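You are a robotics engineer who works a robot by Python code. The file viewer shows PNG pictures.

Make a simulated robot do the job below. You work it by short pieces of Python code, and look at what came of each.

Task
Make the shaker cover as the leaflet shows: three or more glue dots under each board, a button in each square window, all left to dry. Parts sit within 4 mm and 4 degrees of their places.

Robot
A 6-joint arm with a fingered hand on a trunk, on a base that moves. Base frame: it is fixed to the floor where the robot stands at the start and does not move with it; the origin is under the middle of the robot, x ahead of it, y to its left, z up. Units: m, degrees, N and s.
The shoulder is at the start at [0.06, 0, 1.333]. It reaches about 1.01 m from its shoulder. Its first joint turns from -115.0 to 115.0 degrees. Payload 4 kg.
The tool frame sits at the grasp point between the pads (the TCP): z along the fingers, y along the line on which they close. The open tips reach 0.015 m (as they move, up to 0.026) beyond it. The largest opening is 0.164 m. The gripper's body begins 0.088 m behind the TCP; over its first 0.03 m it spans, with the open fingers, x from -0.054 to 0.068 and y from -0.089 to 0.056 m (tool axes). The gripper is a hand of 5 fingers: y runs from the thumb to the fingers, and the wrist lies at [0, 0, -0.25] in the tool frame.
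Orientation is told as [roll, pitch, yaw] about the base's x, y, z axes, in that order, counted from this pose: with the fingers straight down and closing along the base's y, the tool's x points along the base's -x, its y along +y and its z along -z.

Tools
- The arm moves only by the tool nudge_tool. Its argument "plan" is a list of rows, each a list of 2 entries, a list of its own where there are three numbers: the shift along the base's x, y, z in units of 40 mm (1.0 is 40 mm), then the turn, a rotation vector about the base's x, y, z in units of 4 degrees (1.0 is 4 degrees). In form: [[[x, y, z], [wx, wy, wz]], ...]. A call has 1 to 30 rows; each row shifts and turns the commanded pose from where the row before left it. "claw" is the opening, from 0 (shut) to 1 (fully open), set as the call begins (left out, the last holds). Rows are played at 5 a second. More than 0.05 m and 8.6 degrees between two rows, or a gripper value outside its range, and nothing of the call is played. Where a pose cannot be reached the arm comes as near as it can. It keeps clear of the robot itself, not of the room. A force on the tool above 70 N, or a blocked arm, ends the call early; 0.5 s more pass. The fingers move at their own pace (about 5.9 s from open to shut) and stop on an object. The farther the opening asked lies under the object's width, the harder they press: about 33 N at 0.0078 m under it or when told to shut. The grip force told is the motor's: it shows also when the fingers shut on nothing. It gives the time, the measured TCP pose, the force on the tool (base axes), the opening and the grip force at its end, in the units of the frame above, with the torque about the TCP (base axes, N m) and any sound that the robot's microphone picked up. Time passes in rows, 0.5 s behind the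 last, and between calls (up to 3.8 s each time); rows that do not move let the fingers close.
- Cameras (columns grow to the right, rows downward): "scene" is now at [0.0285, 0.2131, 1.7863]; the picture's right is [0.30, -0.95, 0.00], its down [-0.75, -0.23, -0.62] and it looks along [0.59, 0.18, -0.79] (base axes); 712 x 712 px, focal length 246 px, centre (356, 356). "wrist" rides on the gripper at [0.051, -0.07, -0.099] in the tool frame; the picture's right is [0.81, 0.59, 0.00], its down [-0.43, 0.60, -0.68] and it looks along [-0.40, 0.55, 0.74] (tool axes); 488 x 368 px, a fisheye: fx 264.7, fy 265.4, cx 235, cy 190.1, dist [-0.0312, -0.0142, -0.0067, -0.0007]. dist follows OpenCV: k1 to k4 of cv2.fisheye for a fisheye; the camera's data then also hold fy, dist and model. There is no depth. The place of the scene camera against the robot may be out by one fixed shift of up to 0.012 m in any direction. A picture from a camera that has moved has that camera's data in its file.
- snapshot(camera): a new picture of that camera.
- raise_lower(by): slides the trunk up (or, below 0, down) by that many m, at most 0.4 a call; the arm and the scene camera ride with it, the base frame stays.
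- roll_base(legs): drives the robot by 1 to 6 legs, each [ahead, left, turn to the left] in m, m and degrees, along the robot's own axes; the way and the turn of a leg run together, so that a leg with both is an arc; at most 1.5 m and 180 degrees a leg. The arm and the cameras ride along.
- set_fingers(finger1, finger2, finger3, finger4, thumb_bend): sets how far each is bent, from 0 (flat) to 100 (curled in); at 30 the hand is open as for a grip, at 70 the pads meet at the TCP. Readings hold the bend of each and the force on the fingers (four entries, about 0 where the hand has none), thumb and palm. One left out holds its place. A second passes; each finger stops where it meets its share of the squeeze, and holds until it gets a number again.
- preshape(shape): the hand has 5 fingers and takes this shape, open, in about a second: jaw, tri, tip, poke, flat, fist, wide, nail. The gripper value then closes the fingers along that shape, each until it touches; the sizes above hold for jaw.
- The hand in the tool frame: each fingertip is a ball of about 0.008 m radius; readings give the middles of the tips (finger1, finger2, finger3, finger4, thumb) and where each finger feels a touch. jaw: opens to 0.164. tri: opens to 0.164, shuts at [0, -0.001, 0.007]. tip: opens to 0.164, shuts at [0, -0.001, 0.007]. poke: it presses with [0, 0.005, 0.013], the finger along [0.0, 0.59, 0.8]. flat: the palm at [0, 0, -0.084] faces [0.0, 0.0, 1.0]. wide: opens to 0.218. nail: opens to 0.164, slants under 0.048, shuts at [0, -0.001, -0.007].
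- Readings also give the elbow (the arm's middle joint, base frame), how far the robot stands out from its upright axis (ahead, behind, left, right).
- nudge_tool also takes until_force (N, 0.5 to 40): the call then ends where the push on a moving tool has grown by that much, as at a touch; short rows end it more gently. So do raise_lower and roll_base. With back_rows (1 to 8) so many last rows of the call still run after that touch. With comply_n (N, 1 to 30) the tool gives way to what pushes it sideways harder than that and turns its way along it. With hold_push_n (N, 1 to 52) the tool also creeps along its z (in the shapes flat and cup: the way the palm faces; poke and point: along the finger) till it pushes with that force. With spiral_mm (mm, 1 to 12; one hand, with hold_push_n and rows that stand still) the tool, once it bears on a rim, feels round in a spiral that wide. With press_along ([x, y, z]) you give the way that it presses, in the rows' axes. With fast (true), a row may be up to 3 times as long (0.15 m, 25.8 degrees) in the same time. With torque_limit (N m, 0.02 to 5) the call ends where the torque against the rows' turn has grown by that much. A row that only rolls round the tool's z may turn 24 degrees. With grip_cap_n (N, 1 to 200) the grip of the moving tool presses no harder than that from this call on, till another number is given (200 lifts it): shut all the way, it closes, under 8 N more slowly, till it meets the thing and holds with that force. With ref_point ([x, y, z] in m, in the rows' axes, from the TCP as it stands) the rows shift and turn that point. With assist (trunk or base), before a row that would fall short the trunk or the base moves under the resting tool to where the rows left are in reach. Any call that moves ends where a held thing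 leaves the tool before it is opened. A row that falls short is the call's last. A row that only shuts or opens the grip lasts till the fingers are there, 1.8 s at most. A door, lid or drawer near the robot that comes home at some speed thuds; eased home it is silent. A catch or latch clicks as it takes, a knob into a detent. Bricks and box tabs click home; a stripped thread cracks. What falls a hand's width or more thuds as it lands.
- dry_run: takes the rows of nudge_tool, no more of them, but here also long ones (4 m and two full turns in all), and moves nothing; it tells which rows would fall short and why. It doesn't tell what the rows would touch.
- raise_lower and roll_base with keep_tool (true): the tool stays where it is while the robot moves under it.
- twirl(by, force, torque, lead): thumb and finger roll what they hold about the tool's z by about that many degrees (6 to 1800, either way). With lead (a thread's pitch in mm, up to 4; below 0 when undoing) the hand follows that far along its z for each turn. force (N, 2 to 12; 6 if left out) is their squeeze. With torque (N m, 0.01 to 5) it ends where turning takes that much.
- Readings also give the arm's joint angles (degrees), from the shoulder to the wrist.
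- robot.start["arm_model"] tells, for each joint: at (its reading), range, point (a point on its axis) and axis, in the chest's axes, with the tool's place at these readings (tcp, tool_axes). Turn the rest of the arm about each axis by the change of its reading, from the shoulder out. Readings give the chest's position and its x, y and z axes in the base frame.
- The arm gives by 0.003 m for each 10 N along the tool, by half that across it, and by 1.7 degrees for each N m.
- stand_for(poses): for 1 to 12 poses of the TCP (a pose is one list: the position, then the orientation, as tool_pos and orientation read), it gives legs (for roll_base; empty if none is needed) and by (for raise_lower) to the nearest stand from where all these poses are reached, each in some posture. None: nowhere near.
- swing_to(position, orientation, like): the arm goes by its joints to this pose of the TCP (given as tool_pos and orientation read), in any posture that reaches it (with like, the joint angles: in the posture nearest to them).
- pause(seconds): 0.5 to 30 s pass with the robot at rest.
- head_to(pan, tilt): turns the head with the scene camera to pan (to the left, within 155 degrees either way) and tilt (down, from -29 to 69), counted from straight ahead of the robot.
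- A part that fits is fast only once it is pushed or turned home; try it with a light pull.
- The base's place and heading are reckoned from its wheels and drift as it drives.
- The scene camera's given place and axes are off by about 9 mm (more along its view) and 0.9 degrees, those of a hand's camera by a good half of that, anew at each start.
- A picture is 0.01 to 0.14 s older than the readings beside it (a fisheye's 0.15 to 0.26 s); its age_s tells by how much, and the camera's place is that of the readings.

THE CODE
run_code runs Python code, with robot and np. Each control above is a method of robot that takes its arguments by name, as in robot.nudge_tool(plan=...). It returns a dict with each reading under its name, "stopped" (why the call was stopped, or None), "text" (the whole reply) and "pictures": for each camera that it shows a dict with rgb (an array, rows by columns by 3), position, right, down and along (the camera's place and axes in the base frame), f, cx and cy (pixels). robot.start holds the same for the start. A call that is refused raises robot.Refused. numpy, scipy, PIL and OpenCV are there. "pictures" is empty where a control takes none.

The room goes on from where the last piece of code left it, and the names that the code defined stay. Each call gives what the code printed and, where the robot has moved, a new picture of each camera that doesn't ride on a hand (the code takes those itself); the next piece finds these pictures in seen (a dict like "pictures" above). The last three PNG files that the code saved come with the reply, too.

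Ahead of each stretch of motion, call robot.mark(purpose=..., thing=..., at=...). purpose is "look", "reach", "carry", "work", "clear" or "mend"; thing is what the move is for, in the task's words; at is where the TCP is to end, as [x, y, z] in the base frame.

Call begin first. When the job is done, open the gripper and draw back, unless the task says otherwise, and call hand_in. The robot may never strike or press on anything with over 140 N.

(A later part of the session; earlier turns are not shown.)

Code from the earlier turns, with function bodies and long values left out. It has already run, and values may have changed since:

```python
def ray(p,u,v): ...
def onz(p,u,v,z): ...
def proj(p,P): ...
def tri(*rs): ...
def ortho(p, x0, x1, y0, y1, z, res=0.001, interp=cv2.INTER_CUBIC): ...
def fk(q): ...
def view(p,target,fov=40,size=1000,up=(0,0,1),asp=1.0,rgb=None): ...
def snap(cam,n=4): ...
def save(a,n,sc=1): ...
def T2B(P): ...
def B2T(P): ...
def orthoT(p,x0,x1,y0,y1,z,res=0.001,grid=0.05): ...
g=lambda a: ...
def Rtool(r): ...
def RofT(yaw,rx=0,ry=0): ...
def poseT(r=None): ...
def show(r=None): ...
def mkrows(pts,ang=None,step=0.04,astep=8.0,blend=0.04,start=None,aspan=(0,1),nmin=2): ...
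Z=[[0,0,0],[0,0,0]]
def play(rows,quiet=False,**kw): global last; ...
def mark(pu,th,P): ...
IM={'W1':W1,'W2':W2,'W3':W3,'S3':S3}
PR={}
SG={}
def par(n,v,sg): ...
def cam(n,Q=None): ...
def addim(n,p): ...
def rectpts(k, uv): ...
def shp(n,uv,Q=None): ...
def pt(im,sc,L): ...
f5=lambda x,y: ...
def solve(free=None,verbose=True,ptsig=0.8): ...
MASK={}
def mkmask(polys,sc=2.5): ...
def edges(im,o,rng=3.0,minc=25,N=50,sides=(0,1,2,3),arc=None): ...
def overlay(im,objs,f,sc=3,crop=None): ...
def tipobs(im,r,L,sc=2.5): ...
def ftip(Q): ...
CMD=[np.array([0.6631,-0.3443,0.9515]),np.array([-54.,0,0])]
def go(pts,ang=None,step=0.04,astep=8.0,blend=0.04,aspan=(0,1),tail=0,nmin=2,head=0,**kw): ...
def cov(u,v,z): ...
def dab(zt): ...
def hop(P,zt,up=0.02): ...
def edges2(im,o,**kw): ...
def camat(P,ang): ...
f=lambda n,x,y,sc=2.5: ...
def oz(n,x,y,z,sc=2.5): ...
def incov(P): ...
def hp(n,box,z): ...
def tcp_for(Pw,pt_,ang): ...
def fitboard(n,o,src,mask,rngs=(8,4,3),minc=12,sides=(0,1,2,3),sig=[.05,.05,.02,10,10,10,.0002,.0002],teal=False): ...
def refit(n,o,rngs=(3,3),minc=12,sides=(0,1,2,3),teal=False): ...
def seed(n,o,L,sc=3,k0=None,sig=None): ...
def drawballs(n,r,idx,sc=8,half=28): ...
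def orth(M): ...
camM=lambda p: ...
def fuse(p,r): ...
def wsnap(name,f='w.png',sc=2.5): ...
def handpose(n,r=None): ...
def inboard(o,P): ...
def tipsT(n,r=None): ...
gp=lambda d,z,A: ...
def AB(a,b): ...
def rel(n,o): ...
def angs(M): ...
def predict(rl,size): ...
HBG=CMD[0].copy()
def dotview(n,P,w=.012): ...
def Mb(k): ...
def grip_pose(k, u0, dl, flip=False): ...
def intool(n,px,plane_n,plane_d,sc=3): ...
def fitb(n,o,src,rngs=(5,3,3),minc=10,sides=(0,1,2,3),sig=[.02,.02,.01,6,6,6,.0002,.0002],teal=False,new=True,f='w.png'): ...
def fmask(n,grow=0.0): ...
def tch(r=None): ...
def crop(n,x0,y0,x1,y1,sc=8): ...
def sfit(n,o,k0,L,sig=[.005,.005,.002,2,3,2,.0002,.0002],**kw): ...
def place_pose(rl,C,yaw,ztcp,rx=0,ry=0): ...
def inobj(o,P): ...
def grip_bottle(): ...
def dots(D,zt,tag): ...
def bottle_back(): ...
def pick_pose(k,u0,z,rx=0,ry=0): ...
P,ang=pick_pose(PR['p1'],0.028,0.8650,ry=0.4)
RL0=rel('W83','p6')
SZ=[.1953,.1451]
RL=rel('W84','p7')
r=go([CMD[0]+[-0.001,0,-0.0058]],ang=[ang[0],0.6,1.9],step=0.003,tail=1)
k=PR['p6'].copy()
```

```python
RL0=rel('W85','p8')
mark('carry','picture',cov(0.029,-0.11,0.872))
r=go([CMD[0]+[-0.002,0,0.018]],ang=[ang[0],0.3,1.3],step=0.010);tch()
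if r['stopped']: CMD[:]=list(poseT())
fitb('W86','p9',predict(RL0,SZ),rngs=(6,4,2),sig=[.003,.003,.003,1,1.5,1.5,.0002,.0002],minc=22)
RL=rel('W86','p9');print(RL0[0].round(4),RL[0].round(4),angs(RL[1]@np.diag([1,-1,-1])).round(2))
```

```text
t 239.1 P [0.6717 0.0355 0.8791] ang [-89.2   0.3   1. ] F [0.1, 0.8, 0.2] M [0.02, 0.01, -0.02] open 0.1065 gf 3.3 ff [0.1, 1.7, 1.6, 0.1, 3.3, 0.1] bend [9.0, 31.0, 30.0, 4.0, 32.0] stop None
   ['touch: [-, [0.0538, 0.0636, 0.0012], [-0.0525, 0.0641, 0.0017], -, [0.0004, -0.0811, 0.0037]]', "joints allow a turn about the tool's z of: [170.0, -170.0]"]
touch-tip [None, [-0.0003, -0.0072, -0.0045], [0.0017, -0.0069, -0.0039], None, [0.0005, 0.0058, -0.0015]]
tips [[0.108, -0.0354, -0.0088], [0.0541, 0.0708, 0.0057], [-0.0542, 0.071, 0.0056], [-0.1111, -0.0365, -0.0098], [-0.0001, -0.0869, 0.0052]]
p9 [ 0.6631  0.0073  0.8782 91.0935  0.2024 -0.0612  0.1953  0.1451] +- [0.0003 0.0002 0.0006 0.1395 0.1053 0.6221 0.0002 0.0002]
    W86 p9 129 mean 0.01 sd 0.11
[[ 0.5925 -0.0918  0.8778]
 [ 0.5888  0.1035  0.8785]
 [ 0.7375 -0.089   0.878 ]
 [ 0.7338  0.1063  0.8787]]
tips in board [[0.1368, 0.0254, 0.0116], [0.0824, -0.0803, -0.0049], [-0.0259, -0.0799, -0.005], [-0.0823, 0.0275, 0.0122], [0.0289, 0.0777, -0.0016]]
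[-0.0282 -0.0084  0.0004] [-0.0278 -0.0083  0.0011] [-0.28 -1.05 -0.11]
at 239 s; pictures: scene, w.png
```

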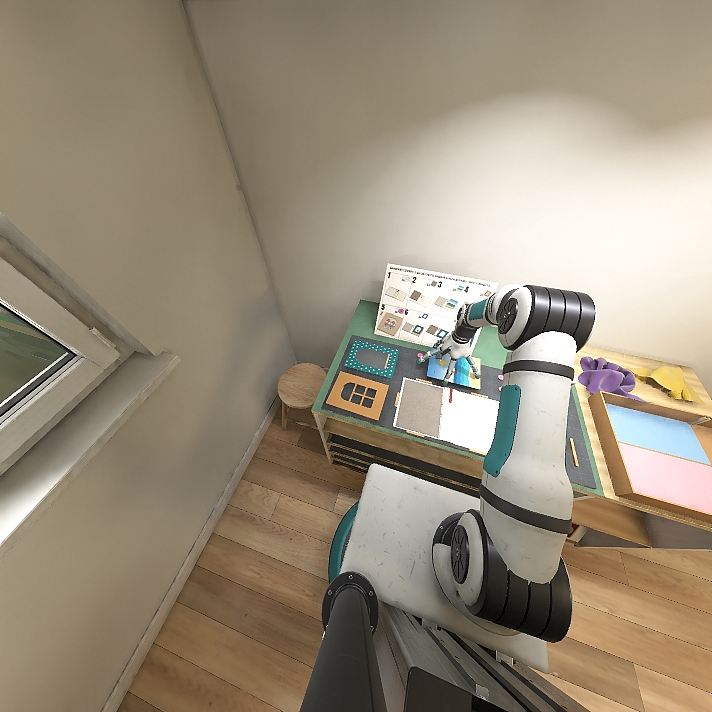

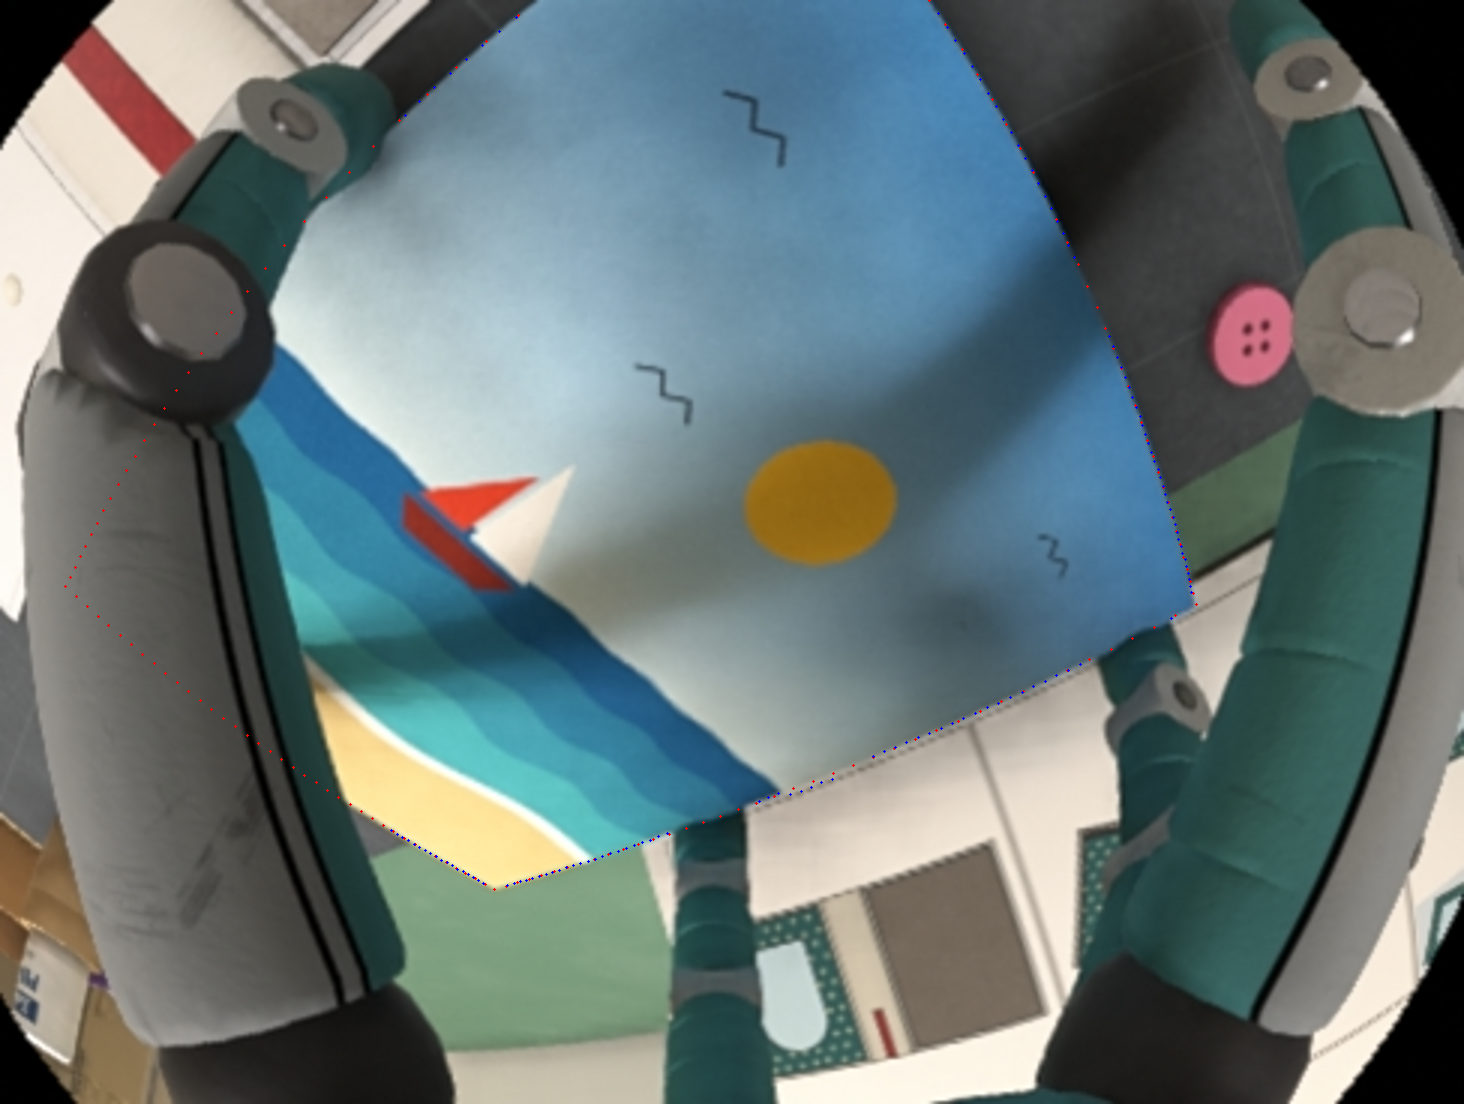

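```python
CV=np.array([0.4735,0.0019,0.8551,0.99]);PR['cover'][:4]=CV
TGT=cov(0,-0.1023,0)
PL,aL=place_pose(RL,TGT,CV[3],0.879,rx=1.1);print(PL,aL)
mark('carry','picture',[PL[0],PL[1],0.871])
r=go([[0.655,0.022,0.890],[0.53,-0.085,0.890],PL],ang=aL,step=0.045,astep=14,blend=0.03,aspan=(0.02,0.97),tail=1,fast=True);tch()
if r['stopped']: CMD[:]=list(poseT())
fitb('W87','p10',predict(RL,SZ),rngs=(6,4,2),sig=[.003,.003,.003,1,1.5,1.5,.0002,.0002],minc=22,f=None)
overlay('W87',['p10','cover'],'w.png')
RL=rel('W87','p10');print(RL[0].round(4),angs(RL[1]@np.diag([1,-1,-1])).round(2));print(incov(PR['p10'][:3]),incov(tipsT('W87')),tipsT('W87')[:,2])
```

```text
[ 0.50313027 -0.10839286  0.879     ] [np.float64(-179.28852749521837), 1.1, 0]
t 241.5 P [ 0.5022 -0.1074  0.8801] ang [-179.3    0.9    0.1] F [-0.4, 0.3, -1.3] M [-0.03, -0.05, 0.04] open 0.1065 gf 3.4 ff [0.0, 1.8, 1.5, 0.0, 3.3, 0.1] bend [9.0, 31.0, 30.0, 4.0, 32.0] stop None
   ['touch: [-, [0.0545, 0.0637, 0.0009], [-0.0524, 0.0637, 0.0002], -, [0.0001, -0.0805, 0.004]]', "joints allow a turn about the tool's z of: [100.0, -240.0]"]
touch-tip [None, [0.0004, -0.0071, -0.0048], [0.0018, -0.0073, -0.0054], None, [0.0002, 0.0064, -0.0012]]
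tips [[0.108, -0.0354, -0.0088], [0.0541, 0.0708, 0.0057], [-0.0542, 0.071, 0.0056], [-0.1111, -0.0365, -0.0098], [-0.0001, -0.0869, 0.0052]]
p10 [ 0.4739 -0.0996  0.8793  1.1575  0.2884 -0.2289  0.1952  0.1452] +- [0.0002 0.0003 0.0006 0.1401 0.6378 0.1035 0.0002 0.0002]
    W87 p10 132 mean -0.01 sd 0.16
[[ 0.3748 -0.0289  0.8793]
 [ 0.57   -0.025   0.8801]
 [ 0.3778 -0.1741  0.8786]
 [ 0.5729 -0.1702  0.8794]]
tips in board [[0.1371, 0.0247, 0.0096], [0.0824, -0.081, -0.0059], [-0.0259, -0.0805, -0.0054], [-0.082, 0.0272, 0.0114], [0.0293, 0.077, -0.0034]]
[-0.028  -0.0089  0.    ] [-0.39 -0.64  0.21]
[-0.00136159 -0.10144995] [[ 0.13562263 -0.0764361 ]
 [ 0.08132472 -0.18218274]
 [-0.02697529 -0.18197134]
 [-0.08347199 -0.07451684]
 [ 0.02772529 -0.02430566]] [0.8895737  0.87334765 0.87340616 0.89051388 0.87636603]
at 241 s; pictures: scene, w.png
```

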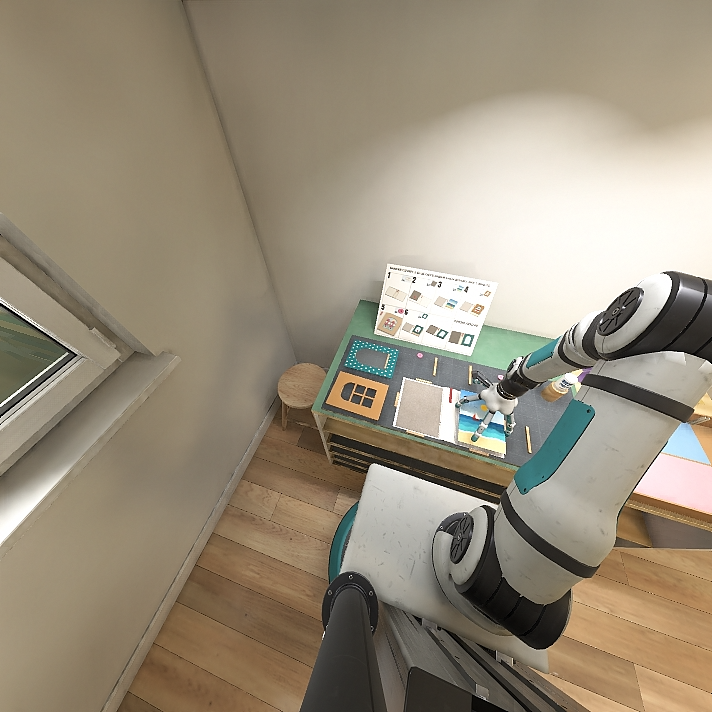

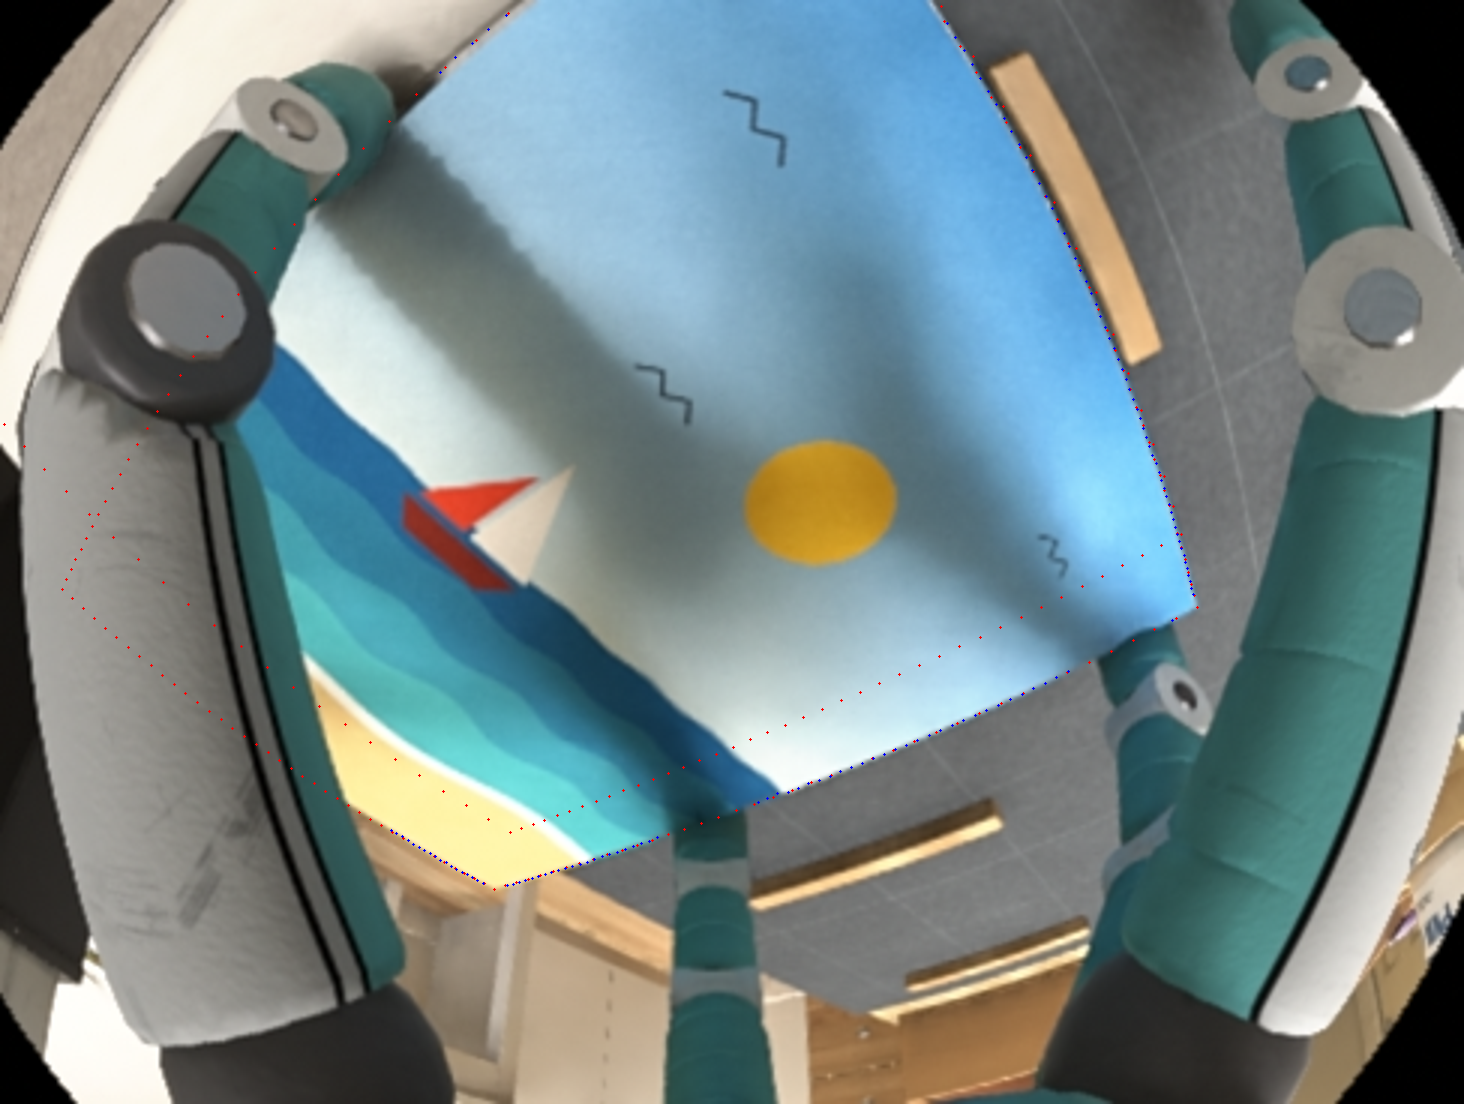

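```python
RL=rel('W86','p9')
r=go([CMD[0]+[0.0012,0.0007,-0.0095]],step=0.005,tail=1);tch()
k=predict(RL,SZ);print('pred',incov(k[:3]),k[2:6])
fitb('W88','p11',k,rngs=(2,2),sig=[.003,.003,.003,1,1.5,1.5,.0002,.0002],minc=22,f=None)
overlay('W88',['p11','cover'],'w.png')
print(incov(PR['p11'][:3]),incov(tipsT('W88')),tipsT('W88')[:,2])
```

```text
t 242.5 P [ 0.5038 -0.1072  0.8704] ang [-179.3    0.9    0.1] F [-0.9, -0.2, -0.4] M [-0.04, 0.03, -0.01] open 0.1065 gf 3.1 ff [0.1, 1.8, 2.3, 0.0, 3.2, 0.0] bend [9.0, 31.0, 30.0, 4.0, 32.0] stop None
   ['touch: [-, [0.0545, 0.0639, 0.0006], [-0.0552, 0.0662, 0.0052], -, [0.0002, -0.0809, 0.0036]]', "joints allow a turn about the tool's z of: [100.0, -240.0]"]
touch-tip [None, [0.0004, -0.0069, -0.0051], [-0.001, -0.0048, -0.0004], None, [0.0003, 0.006, -0.0016]]
tips [[0.108, -0.0354, -0.0088], [0.0541, 0.0708, 0.0057], [-0.0542, 0.071, 0.0056], [-0.1111, -0.0365, -0.0098], [-0.0001, -0.0869, 0.0052]]
pred [ 0.00071047 -0.10115491] [ 0.86948238  0.97860225 -0.15456217  0.20322201]
p11 [ 0.4766 -0.0994  0.87    0.8261 -0.3882  0.1232  0.1953  0.1451] +- [0.0002 0.0003 0.0006 0.1434 0.6193 0.1093 0.0002 0.0002]
    W88 p11 132 mean -0.01 sd 0.10
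[[ 0.3778 -0.0283  0.8697]
 [ 0.5732 -0.0254  0.8693]
 [ 0.3799 -0.1733  0.8707]
 [ 0.5753 -0.1705  0.8702]]
tips in board [[0.1358, 0.0257, 0.0116], [0.0818, -0.0801, -0.0054], [-0.0265, -0.0802, -0.0055], [-0.0833, 0.027, 0.0122], [0.0277, 0.0776, -0.0015]]
[ 0.00130069 -0.10130813] [[ 0.13716093 -0.07595527]
 [ 0.08281871 -0.18169753]
 [-0.02548114 -0.1814553 ]
 [-0.08193222 -0.07397308]
 [ 0.02926676 -0.0238032 ]] [0.88104574 0.86493998 0.86509402 0.88217816 0.86789775]
at 242 s; pictures: scene, w.png
```

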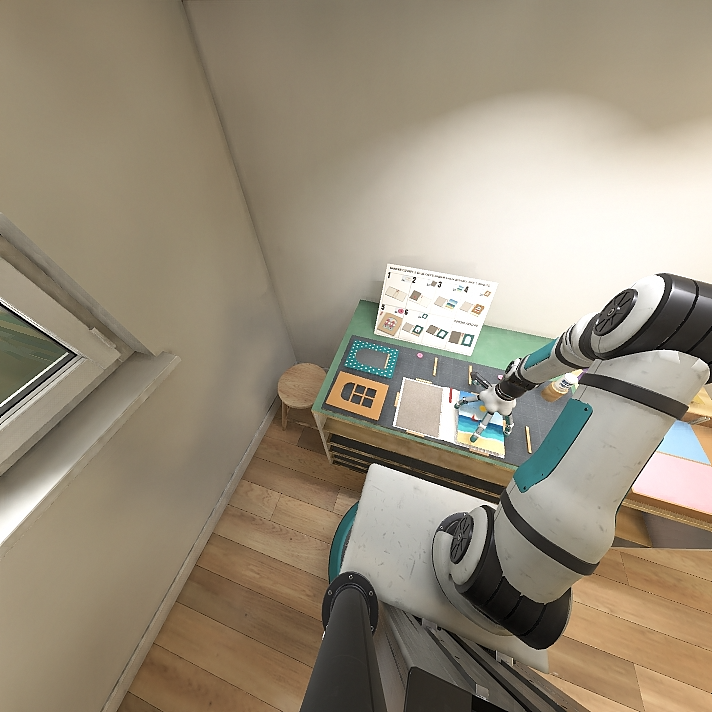

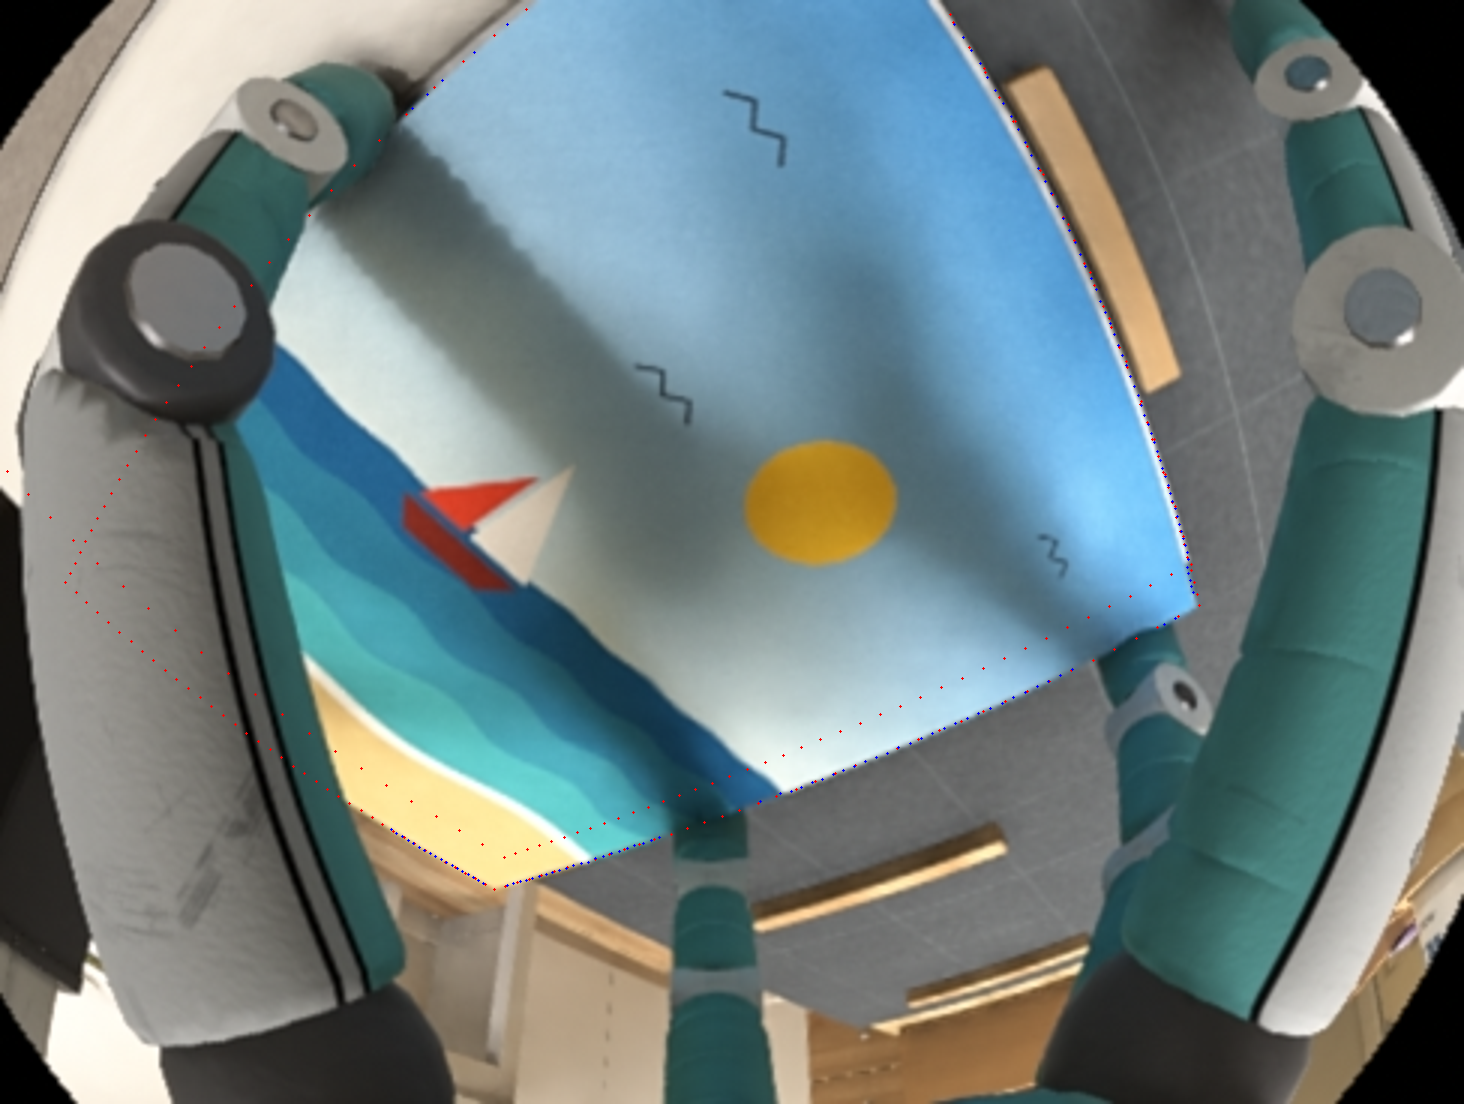

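```python
mark('clear','picture',[CMD[0][0],CMD[0][1],0.95])
play([Z]*4,claw=1.0);tch()
INNER=True
k=np.r_[cov(0,-0.102,0.8572),1.0,0,0,SZ]
fitb('W89','p12',k,rngs=(5,3,2),sig=[.004,.005,.002,2,1,1,.0002,.0002],minc=22,f=None)
overlay('W89',['p12','cover'],'w.png');print(incov(PR['p12'][:3]))
```

```text
t 243.4 P [ 0.5039 -0.1072  0.8705] ang [-179.3    0.9    0.1] F [-0.4, 0.0, 1.2] M [-0.05, 0.03, 0.0] open 0.1601 gf 0.1 ff [0.0, 0.0, 0.2, 0.0, 0.0, 0.1] bend [10.0, 29.0, 30.0, 7.0, 32.0] stop None
   ['mean force: [0.06, -0.13, 0.33]', 'touch: [-, -, [-0.0541, 0.073, 0.0128], -, -]', "joints allow a turn about the tool's z of: [100.0, -240.0]"]
touch-tip [None, None, [-0.0005, 0.0008, 0.007], None, None]
tips [[0.1089, -0.0357, -0.0081], [0.0561, 0.0732, 0.0058], [-0.0536, 0.0722, 0.0058], [-0.1102, -0.0363, -0.0104], [-0.0005, -0.0908, 0.0044]]
p12 [ 0.4762 -0.0998  0.8595  1.2023 -0.2296 -0.2207  0.1952  0.1452] +- [0.0002 0.0002 0.0005 0.1118 0.4855 0.0987 0.0002 0.0002]
    W89 p12 160 mean 0.01 sd 0.11
[[ 0.3771 -0.0293  0.8589]
 [ 0.5723 -0.0252  0.8596]
 [ 0.3801 -0.1745  0.8595]
 [ 0.5753 -0.1704  0.8602]]
tips in board [[0.1374, 0.0256, 0.0204], [0.0837, -0.0826, 0.0047], [-0.026, -0.0807, 0.0052], [-0.0816, 0.0279, 0.0237], [0.0284, 0.0818, 0.0095]]
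[ 0.00093383 -0.10175307]
at 243 s; pictures: scene, w.png
```

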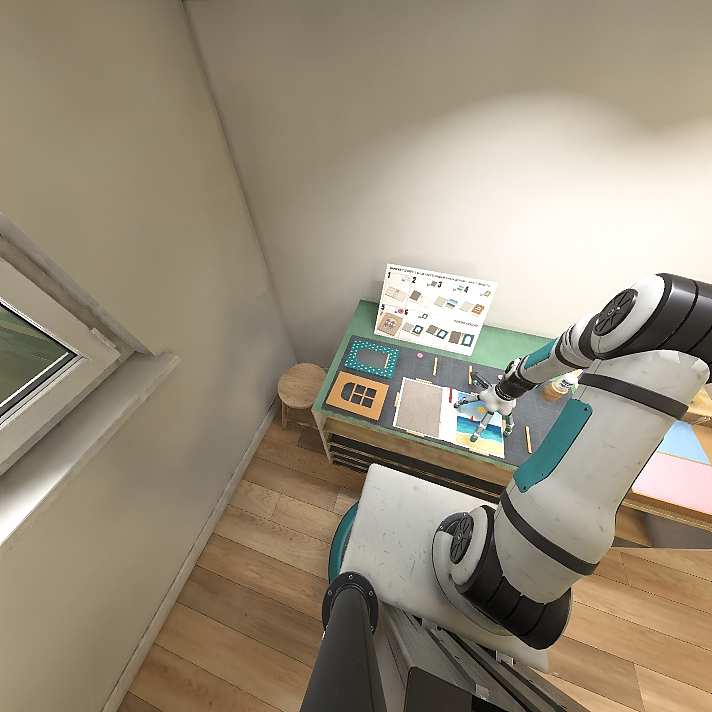

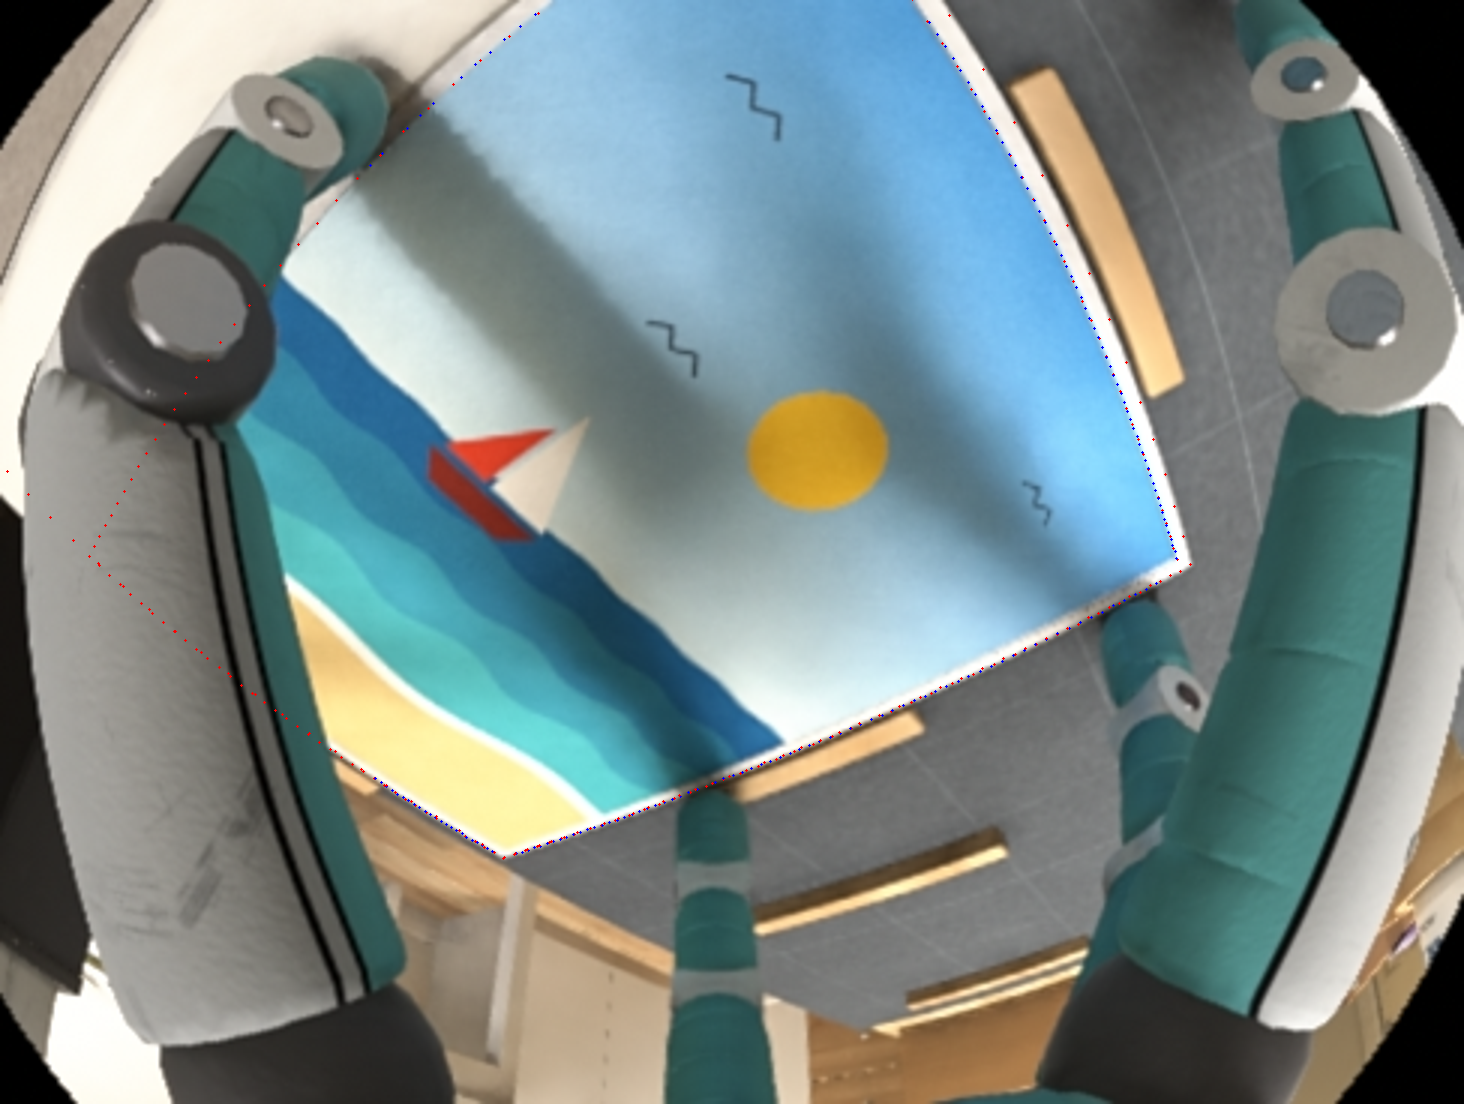

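```python
r=go([[CMD[0][0],CMD[0][1],0.94],[0.515,-0.125,0.99]],ang=[-180,0,0],step=0.04,blend=0.03,aspan=(0.3,1),tail=1)
def joint(n,objs,cvn,new=True,f='w.png',crop=None):
    global INNER
    if new: p=wsnap(n,f=None);addim(n,p)
    MASK[n]=fmask(n)
    par(cvn,PR['cover'].copy(),[.002,.002,.0003,.5,.02,.02,.0005,.0005]);SG['e'+n]=(np.zeros(6),np.array([.0005,.0005,.0015,.3,.3,.3]))
    for i,rg in enumerate((2.2,1.8,1.5)):
        INNER=False;edges(n,cvn,rng=rg,minc=40,N=80)
        INNER=True
        for o in objs: edges(n,o,rng=rg+0.5,minc=18,N=70)
        solve([cvn,'e'+n]+objs,verbose=2 if i==2 else 0)
    for o in objs: print(o,'in cover',inobj(cvn,PR[o][:3]).round(4),'dyaw',round(PR[o][3]-PR[cvn][3],2))
    overlay(n,objs+[cvn],f,crop=crop)
par('p13',np.r_[cov(0,-0.1015,0.8572),1.0,0,0,SZ],[.004,.004,.0003,2,.05,.05,.0003,.0003])
joint('W90',['p13'],'cv4')
save(orthoT(cam('W90'),0.35,0.6,-0.2,0.03,0.856,res=0.00025),'m.png')
```

```text
t 245.0 P [ 0.5182 -0.1235  0.9898] ang [-180.1   -0.2   -0.1] F [-0.4, 0.4, 0.8] M [-0.04, 0.01, 0.0] open 0.1638 gf 0.0 ff [0.0, 0.0, 0.1, 0.1, 0.0, 0.0] bend [30.0, 30.0, 30.0, 30.0, 26.0] stop None
   ["joints allow a turn about the tool's z of: [90.0, -240.0]"]
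cv4 [ 0.4752  0.0031  0.8547  0.955   0.005  -0.0016  0.2042  0.3598] +- [0.001  0.001  0.0003 0.2625 0.02   0.02   0.0004 0.0005]
eW90 [-0.0001 -0.0001 -0.0012  0.2905 -0.2296  0.1015] +- [0.0005 0.0005 0.0005 0.1656 0.1716 0.2502]
p13 [ 0.4767 -0.0972  0.8577  1.3978 -0.0163  0.0276  0.1959  0.145 ] +- [0.0009 0.0009 0.0003 0.2725 0.0498 0.0494 0.0003 0.0002]
    W90 cv4 67 mean 0.04 sd 0.12
    W90 p13 145 mean -0.04 sd 0.14
p13 in cover [-0.0002 -0.1003] dyaw 0.44
at 245 s; pictures: scene, w.png, m.png
```

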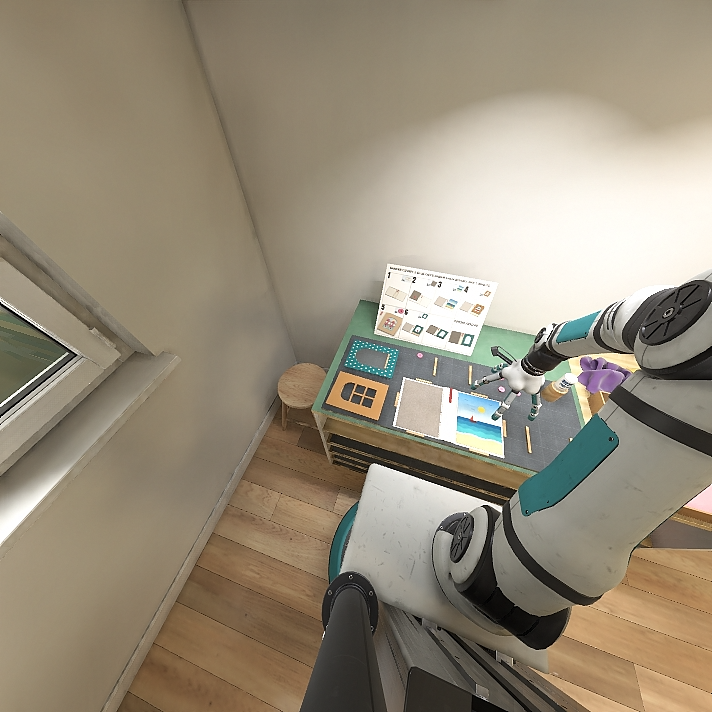

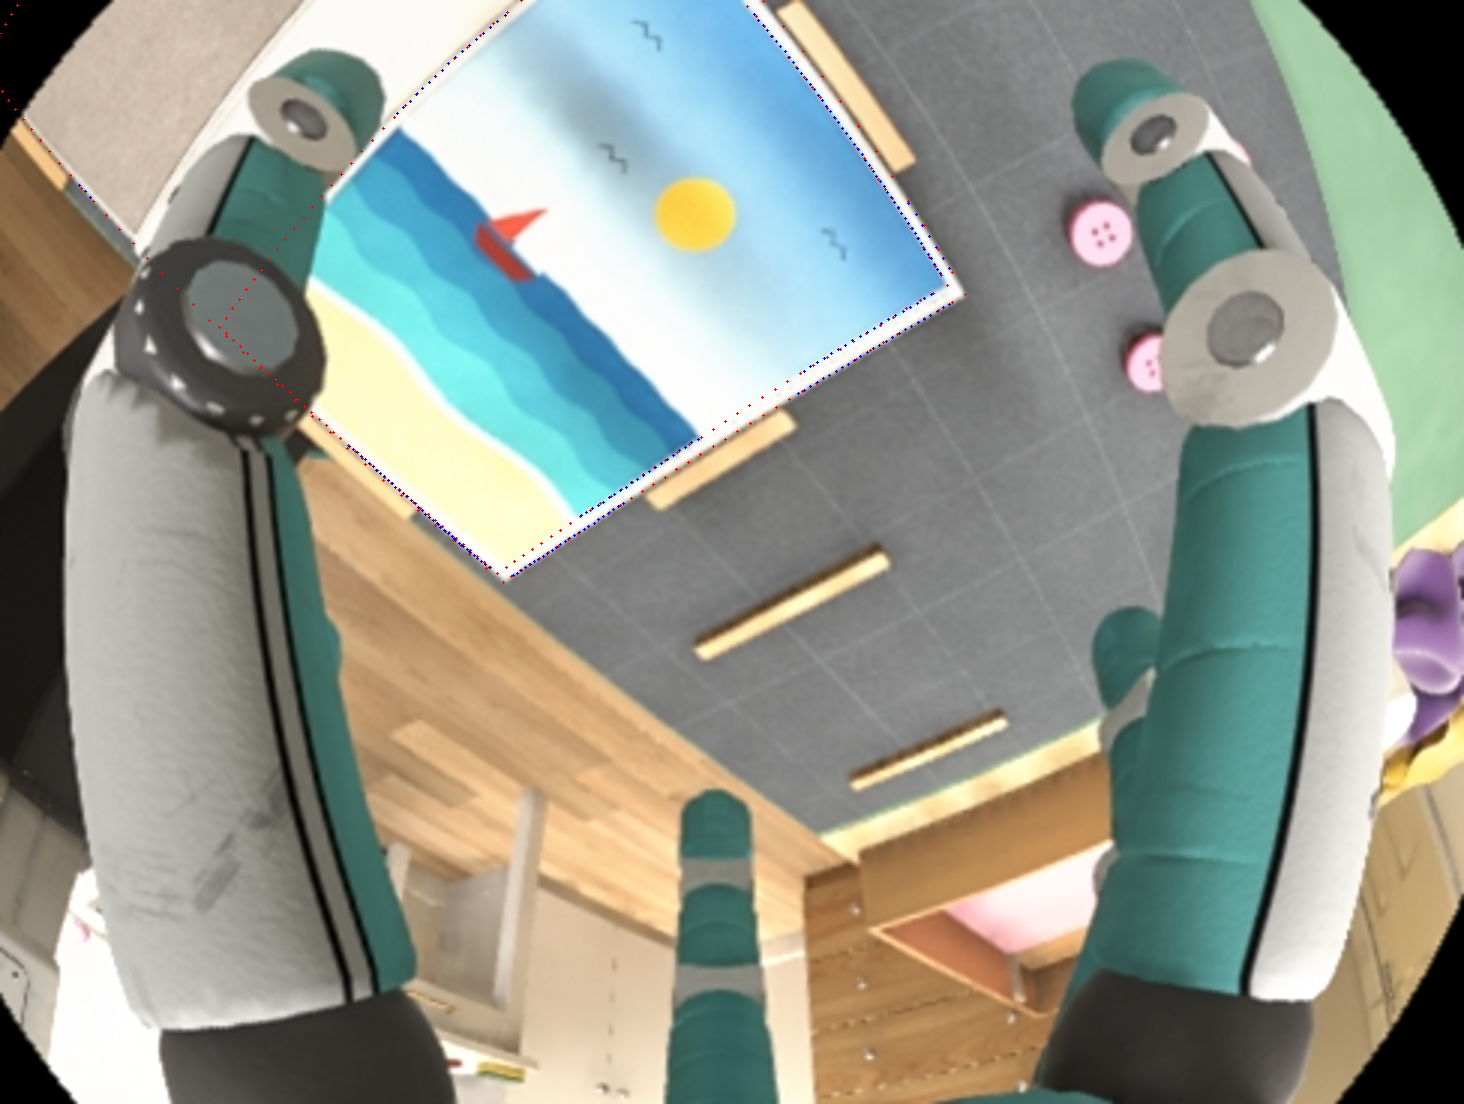

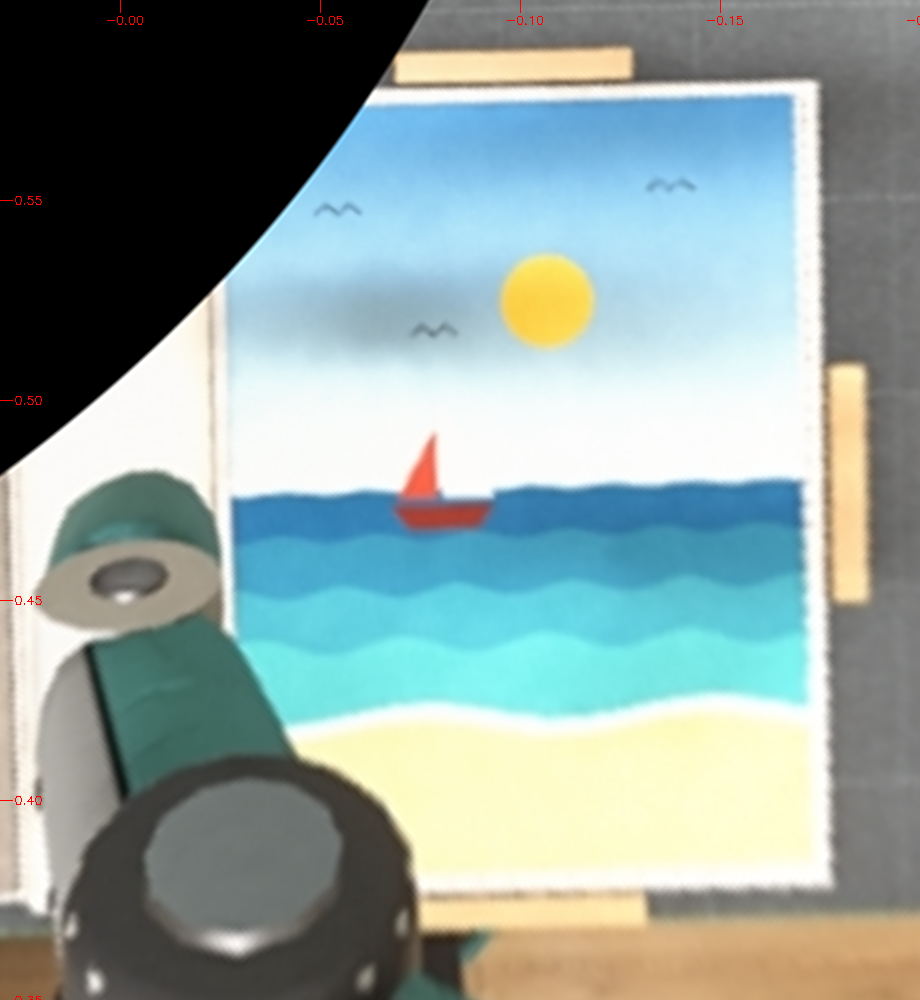

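```python
save(np.hstack([orthoT(cam(n),0.34,0.72,0.2,0.46,0.8655,res=0.0005) for n in ['W8','W10','W6']]),'m.png')
ps=snap('scene',6);IM['S90']=ps
save(orthoT(cam('S90'),0.33,0.80,0.1,0.52,0.8645,res=0.0005),'s.png')
```

```text
at 245 s; pictures: m.png, s.png
```

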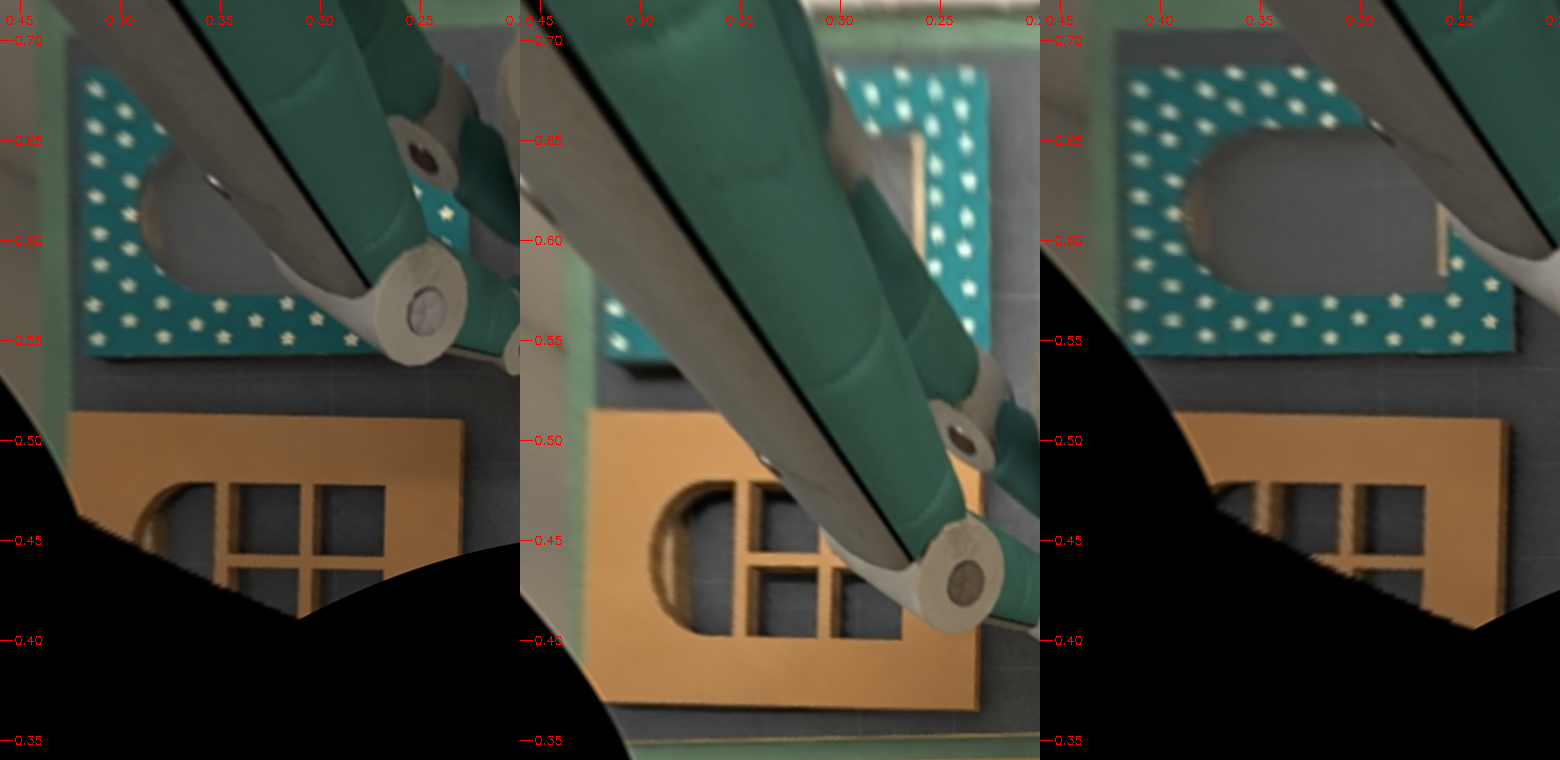

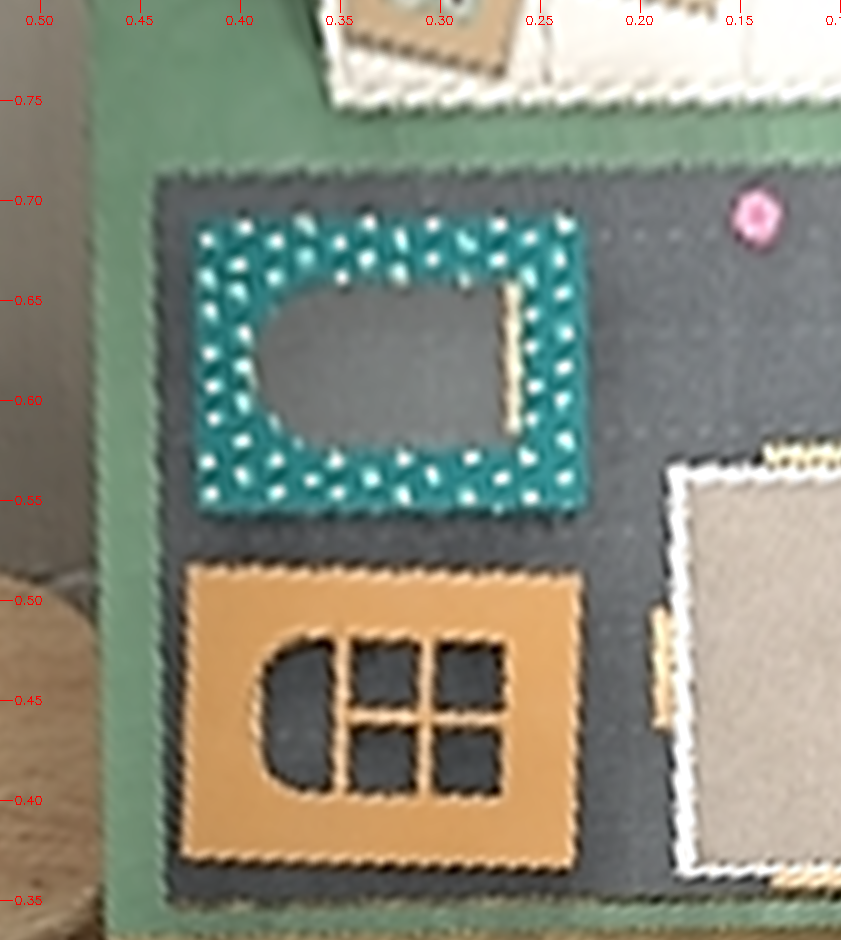

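```python
def fetch_bottle(via):
    mark('reach','glue bottle',HBG)
    r=go(via+[[HBG[0],HBG[1],1.025],HBG],ang=[-180,0,0],step=0.032,blend=0.03,claw=0.42,grip_cap_n=6,aspan=(0,0.75))
    if r['stopped'] or max(r['finger forces'])>1: return False
    p=snap('wrist',1);save(p['rgb'],'b.png',1.3)
    return grip_bottle()
VC=-0.1018
D=[cov(-0.070,VC-0.055,0),cov(-0.070,VC+0.055,0),cov(0.070,VC+0.055,0),cov(0.070,VC-0.055,0)]
if fetch_bottle([[0.57,-0.2,1.025]]):
    ZG=poseT()[0][2];zt=ZG-0.0110+0.002;print(zt)
    mark('carry','glue bottle',[*D[0][:2],zt+0.008])
    r=go([[HBG[0],HBG[1],1.035],[0.52,-0.23,1.02],[*D[0][:2],zt+0.03],[*D[0][:2],zt+0.008]],step=0.04,blend=0.02)
    p=wsnap('W91',sc=2)
```

```text
t 248.5 P [ 0.6617 -0.3451  0.9525] ang [-180.1   -0.1   -0.1] F [0.9, 0.6, 0.0] M [0.02, -0.02, 0.03] open 0.0689 gf 0.0 ff [0.1, 0.1, 0.0, 0.1, 0.0, 0.0] bend [53.0, 53.0, 53.0, 53.0, 53.0] stop None
   ["joints allow a turn about the tool's z of: [110.0, -230.0]"]
t 251.9 P [ 0.6613 -0.3448  0.9521] ang [-180.2   -0.1   -0.1] F [-0.6, 0.1, 0.1] M [0.03, 0.04, 0.0] open 0.0343 gf 4.0 ff [3.4, 3.4, 3.1, 3.7, 3.8, 0.0] bend [62.0, 61.0, 62.0, 62.0, 62.0] stop None
   ['mean force: [-0.06, 0.3, 0.14]', 'touch: [[0.0178, -0.006, 0.0059], [0.0125, 0.0159, 0.0058], [-0.0107, 0.0161, 0.0067], [-0.0173, -0.0051, 0.0064], [-0.0001, -0.0174, 0.006]]', "joints allow a turn about the tool's z of: [110.0, -230.0]"]
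0.9430999999999998
t 255.5 P [ 0.408  -0.154   0.9522] ang [-180.1   -0.1   -0.1] F [-0.3, 0.7, -1.2] M [0.0, -0.03, 0.02] open 0.0344 gf 5.6 ff [5.4, 5.1, 5.0, 5.3, 4.9, 0.1] bend [62.0, 62.0, 62.0, 62.0, 62.0] stop None
   ['touch: [[0.0182, -0.0058, 0.0063], [0.0119, 0.0156, 0.0056], [-0.0107, 0.0148, 0.0062], [-0.0165, -0.0056, 0.0065], [0.0001, -0.0182, 0.0053]]', "joints allow a turn about the tool's z of: [100.0, -240.0]"]
at 256 s; pictures: scene, b.png, w.png
```

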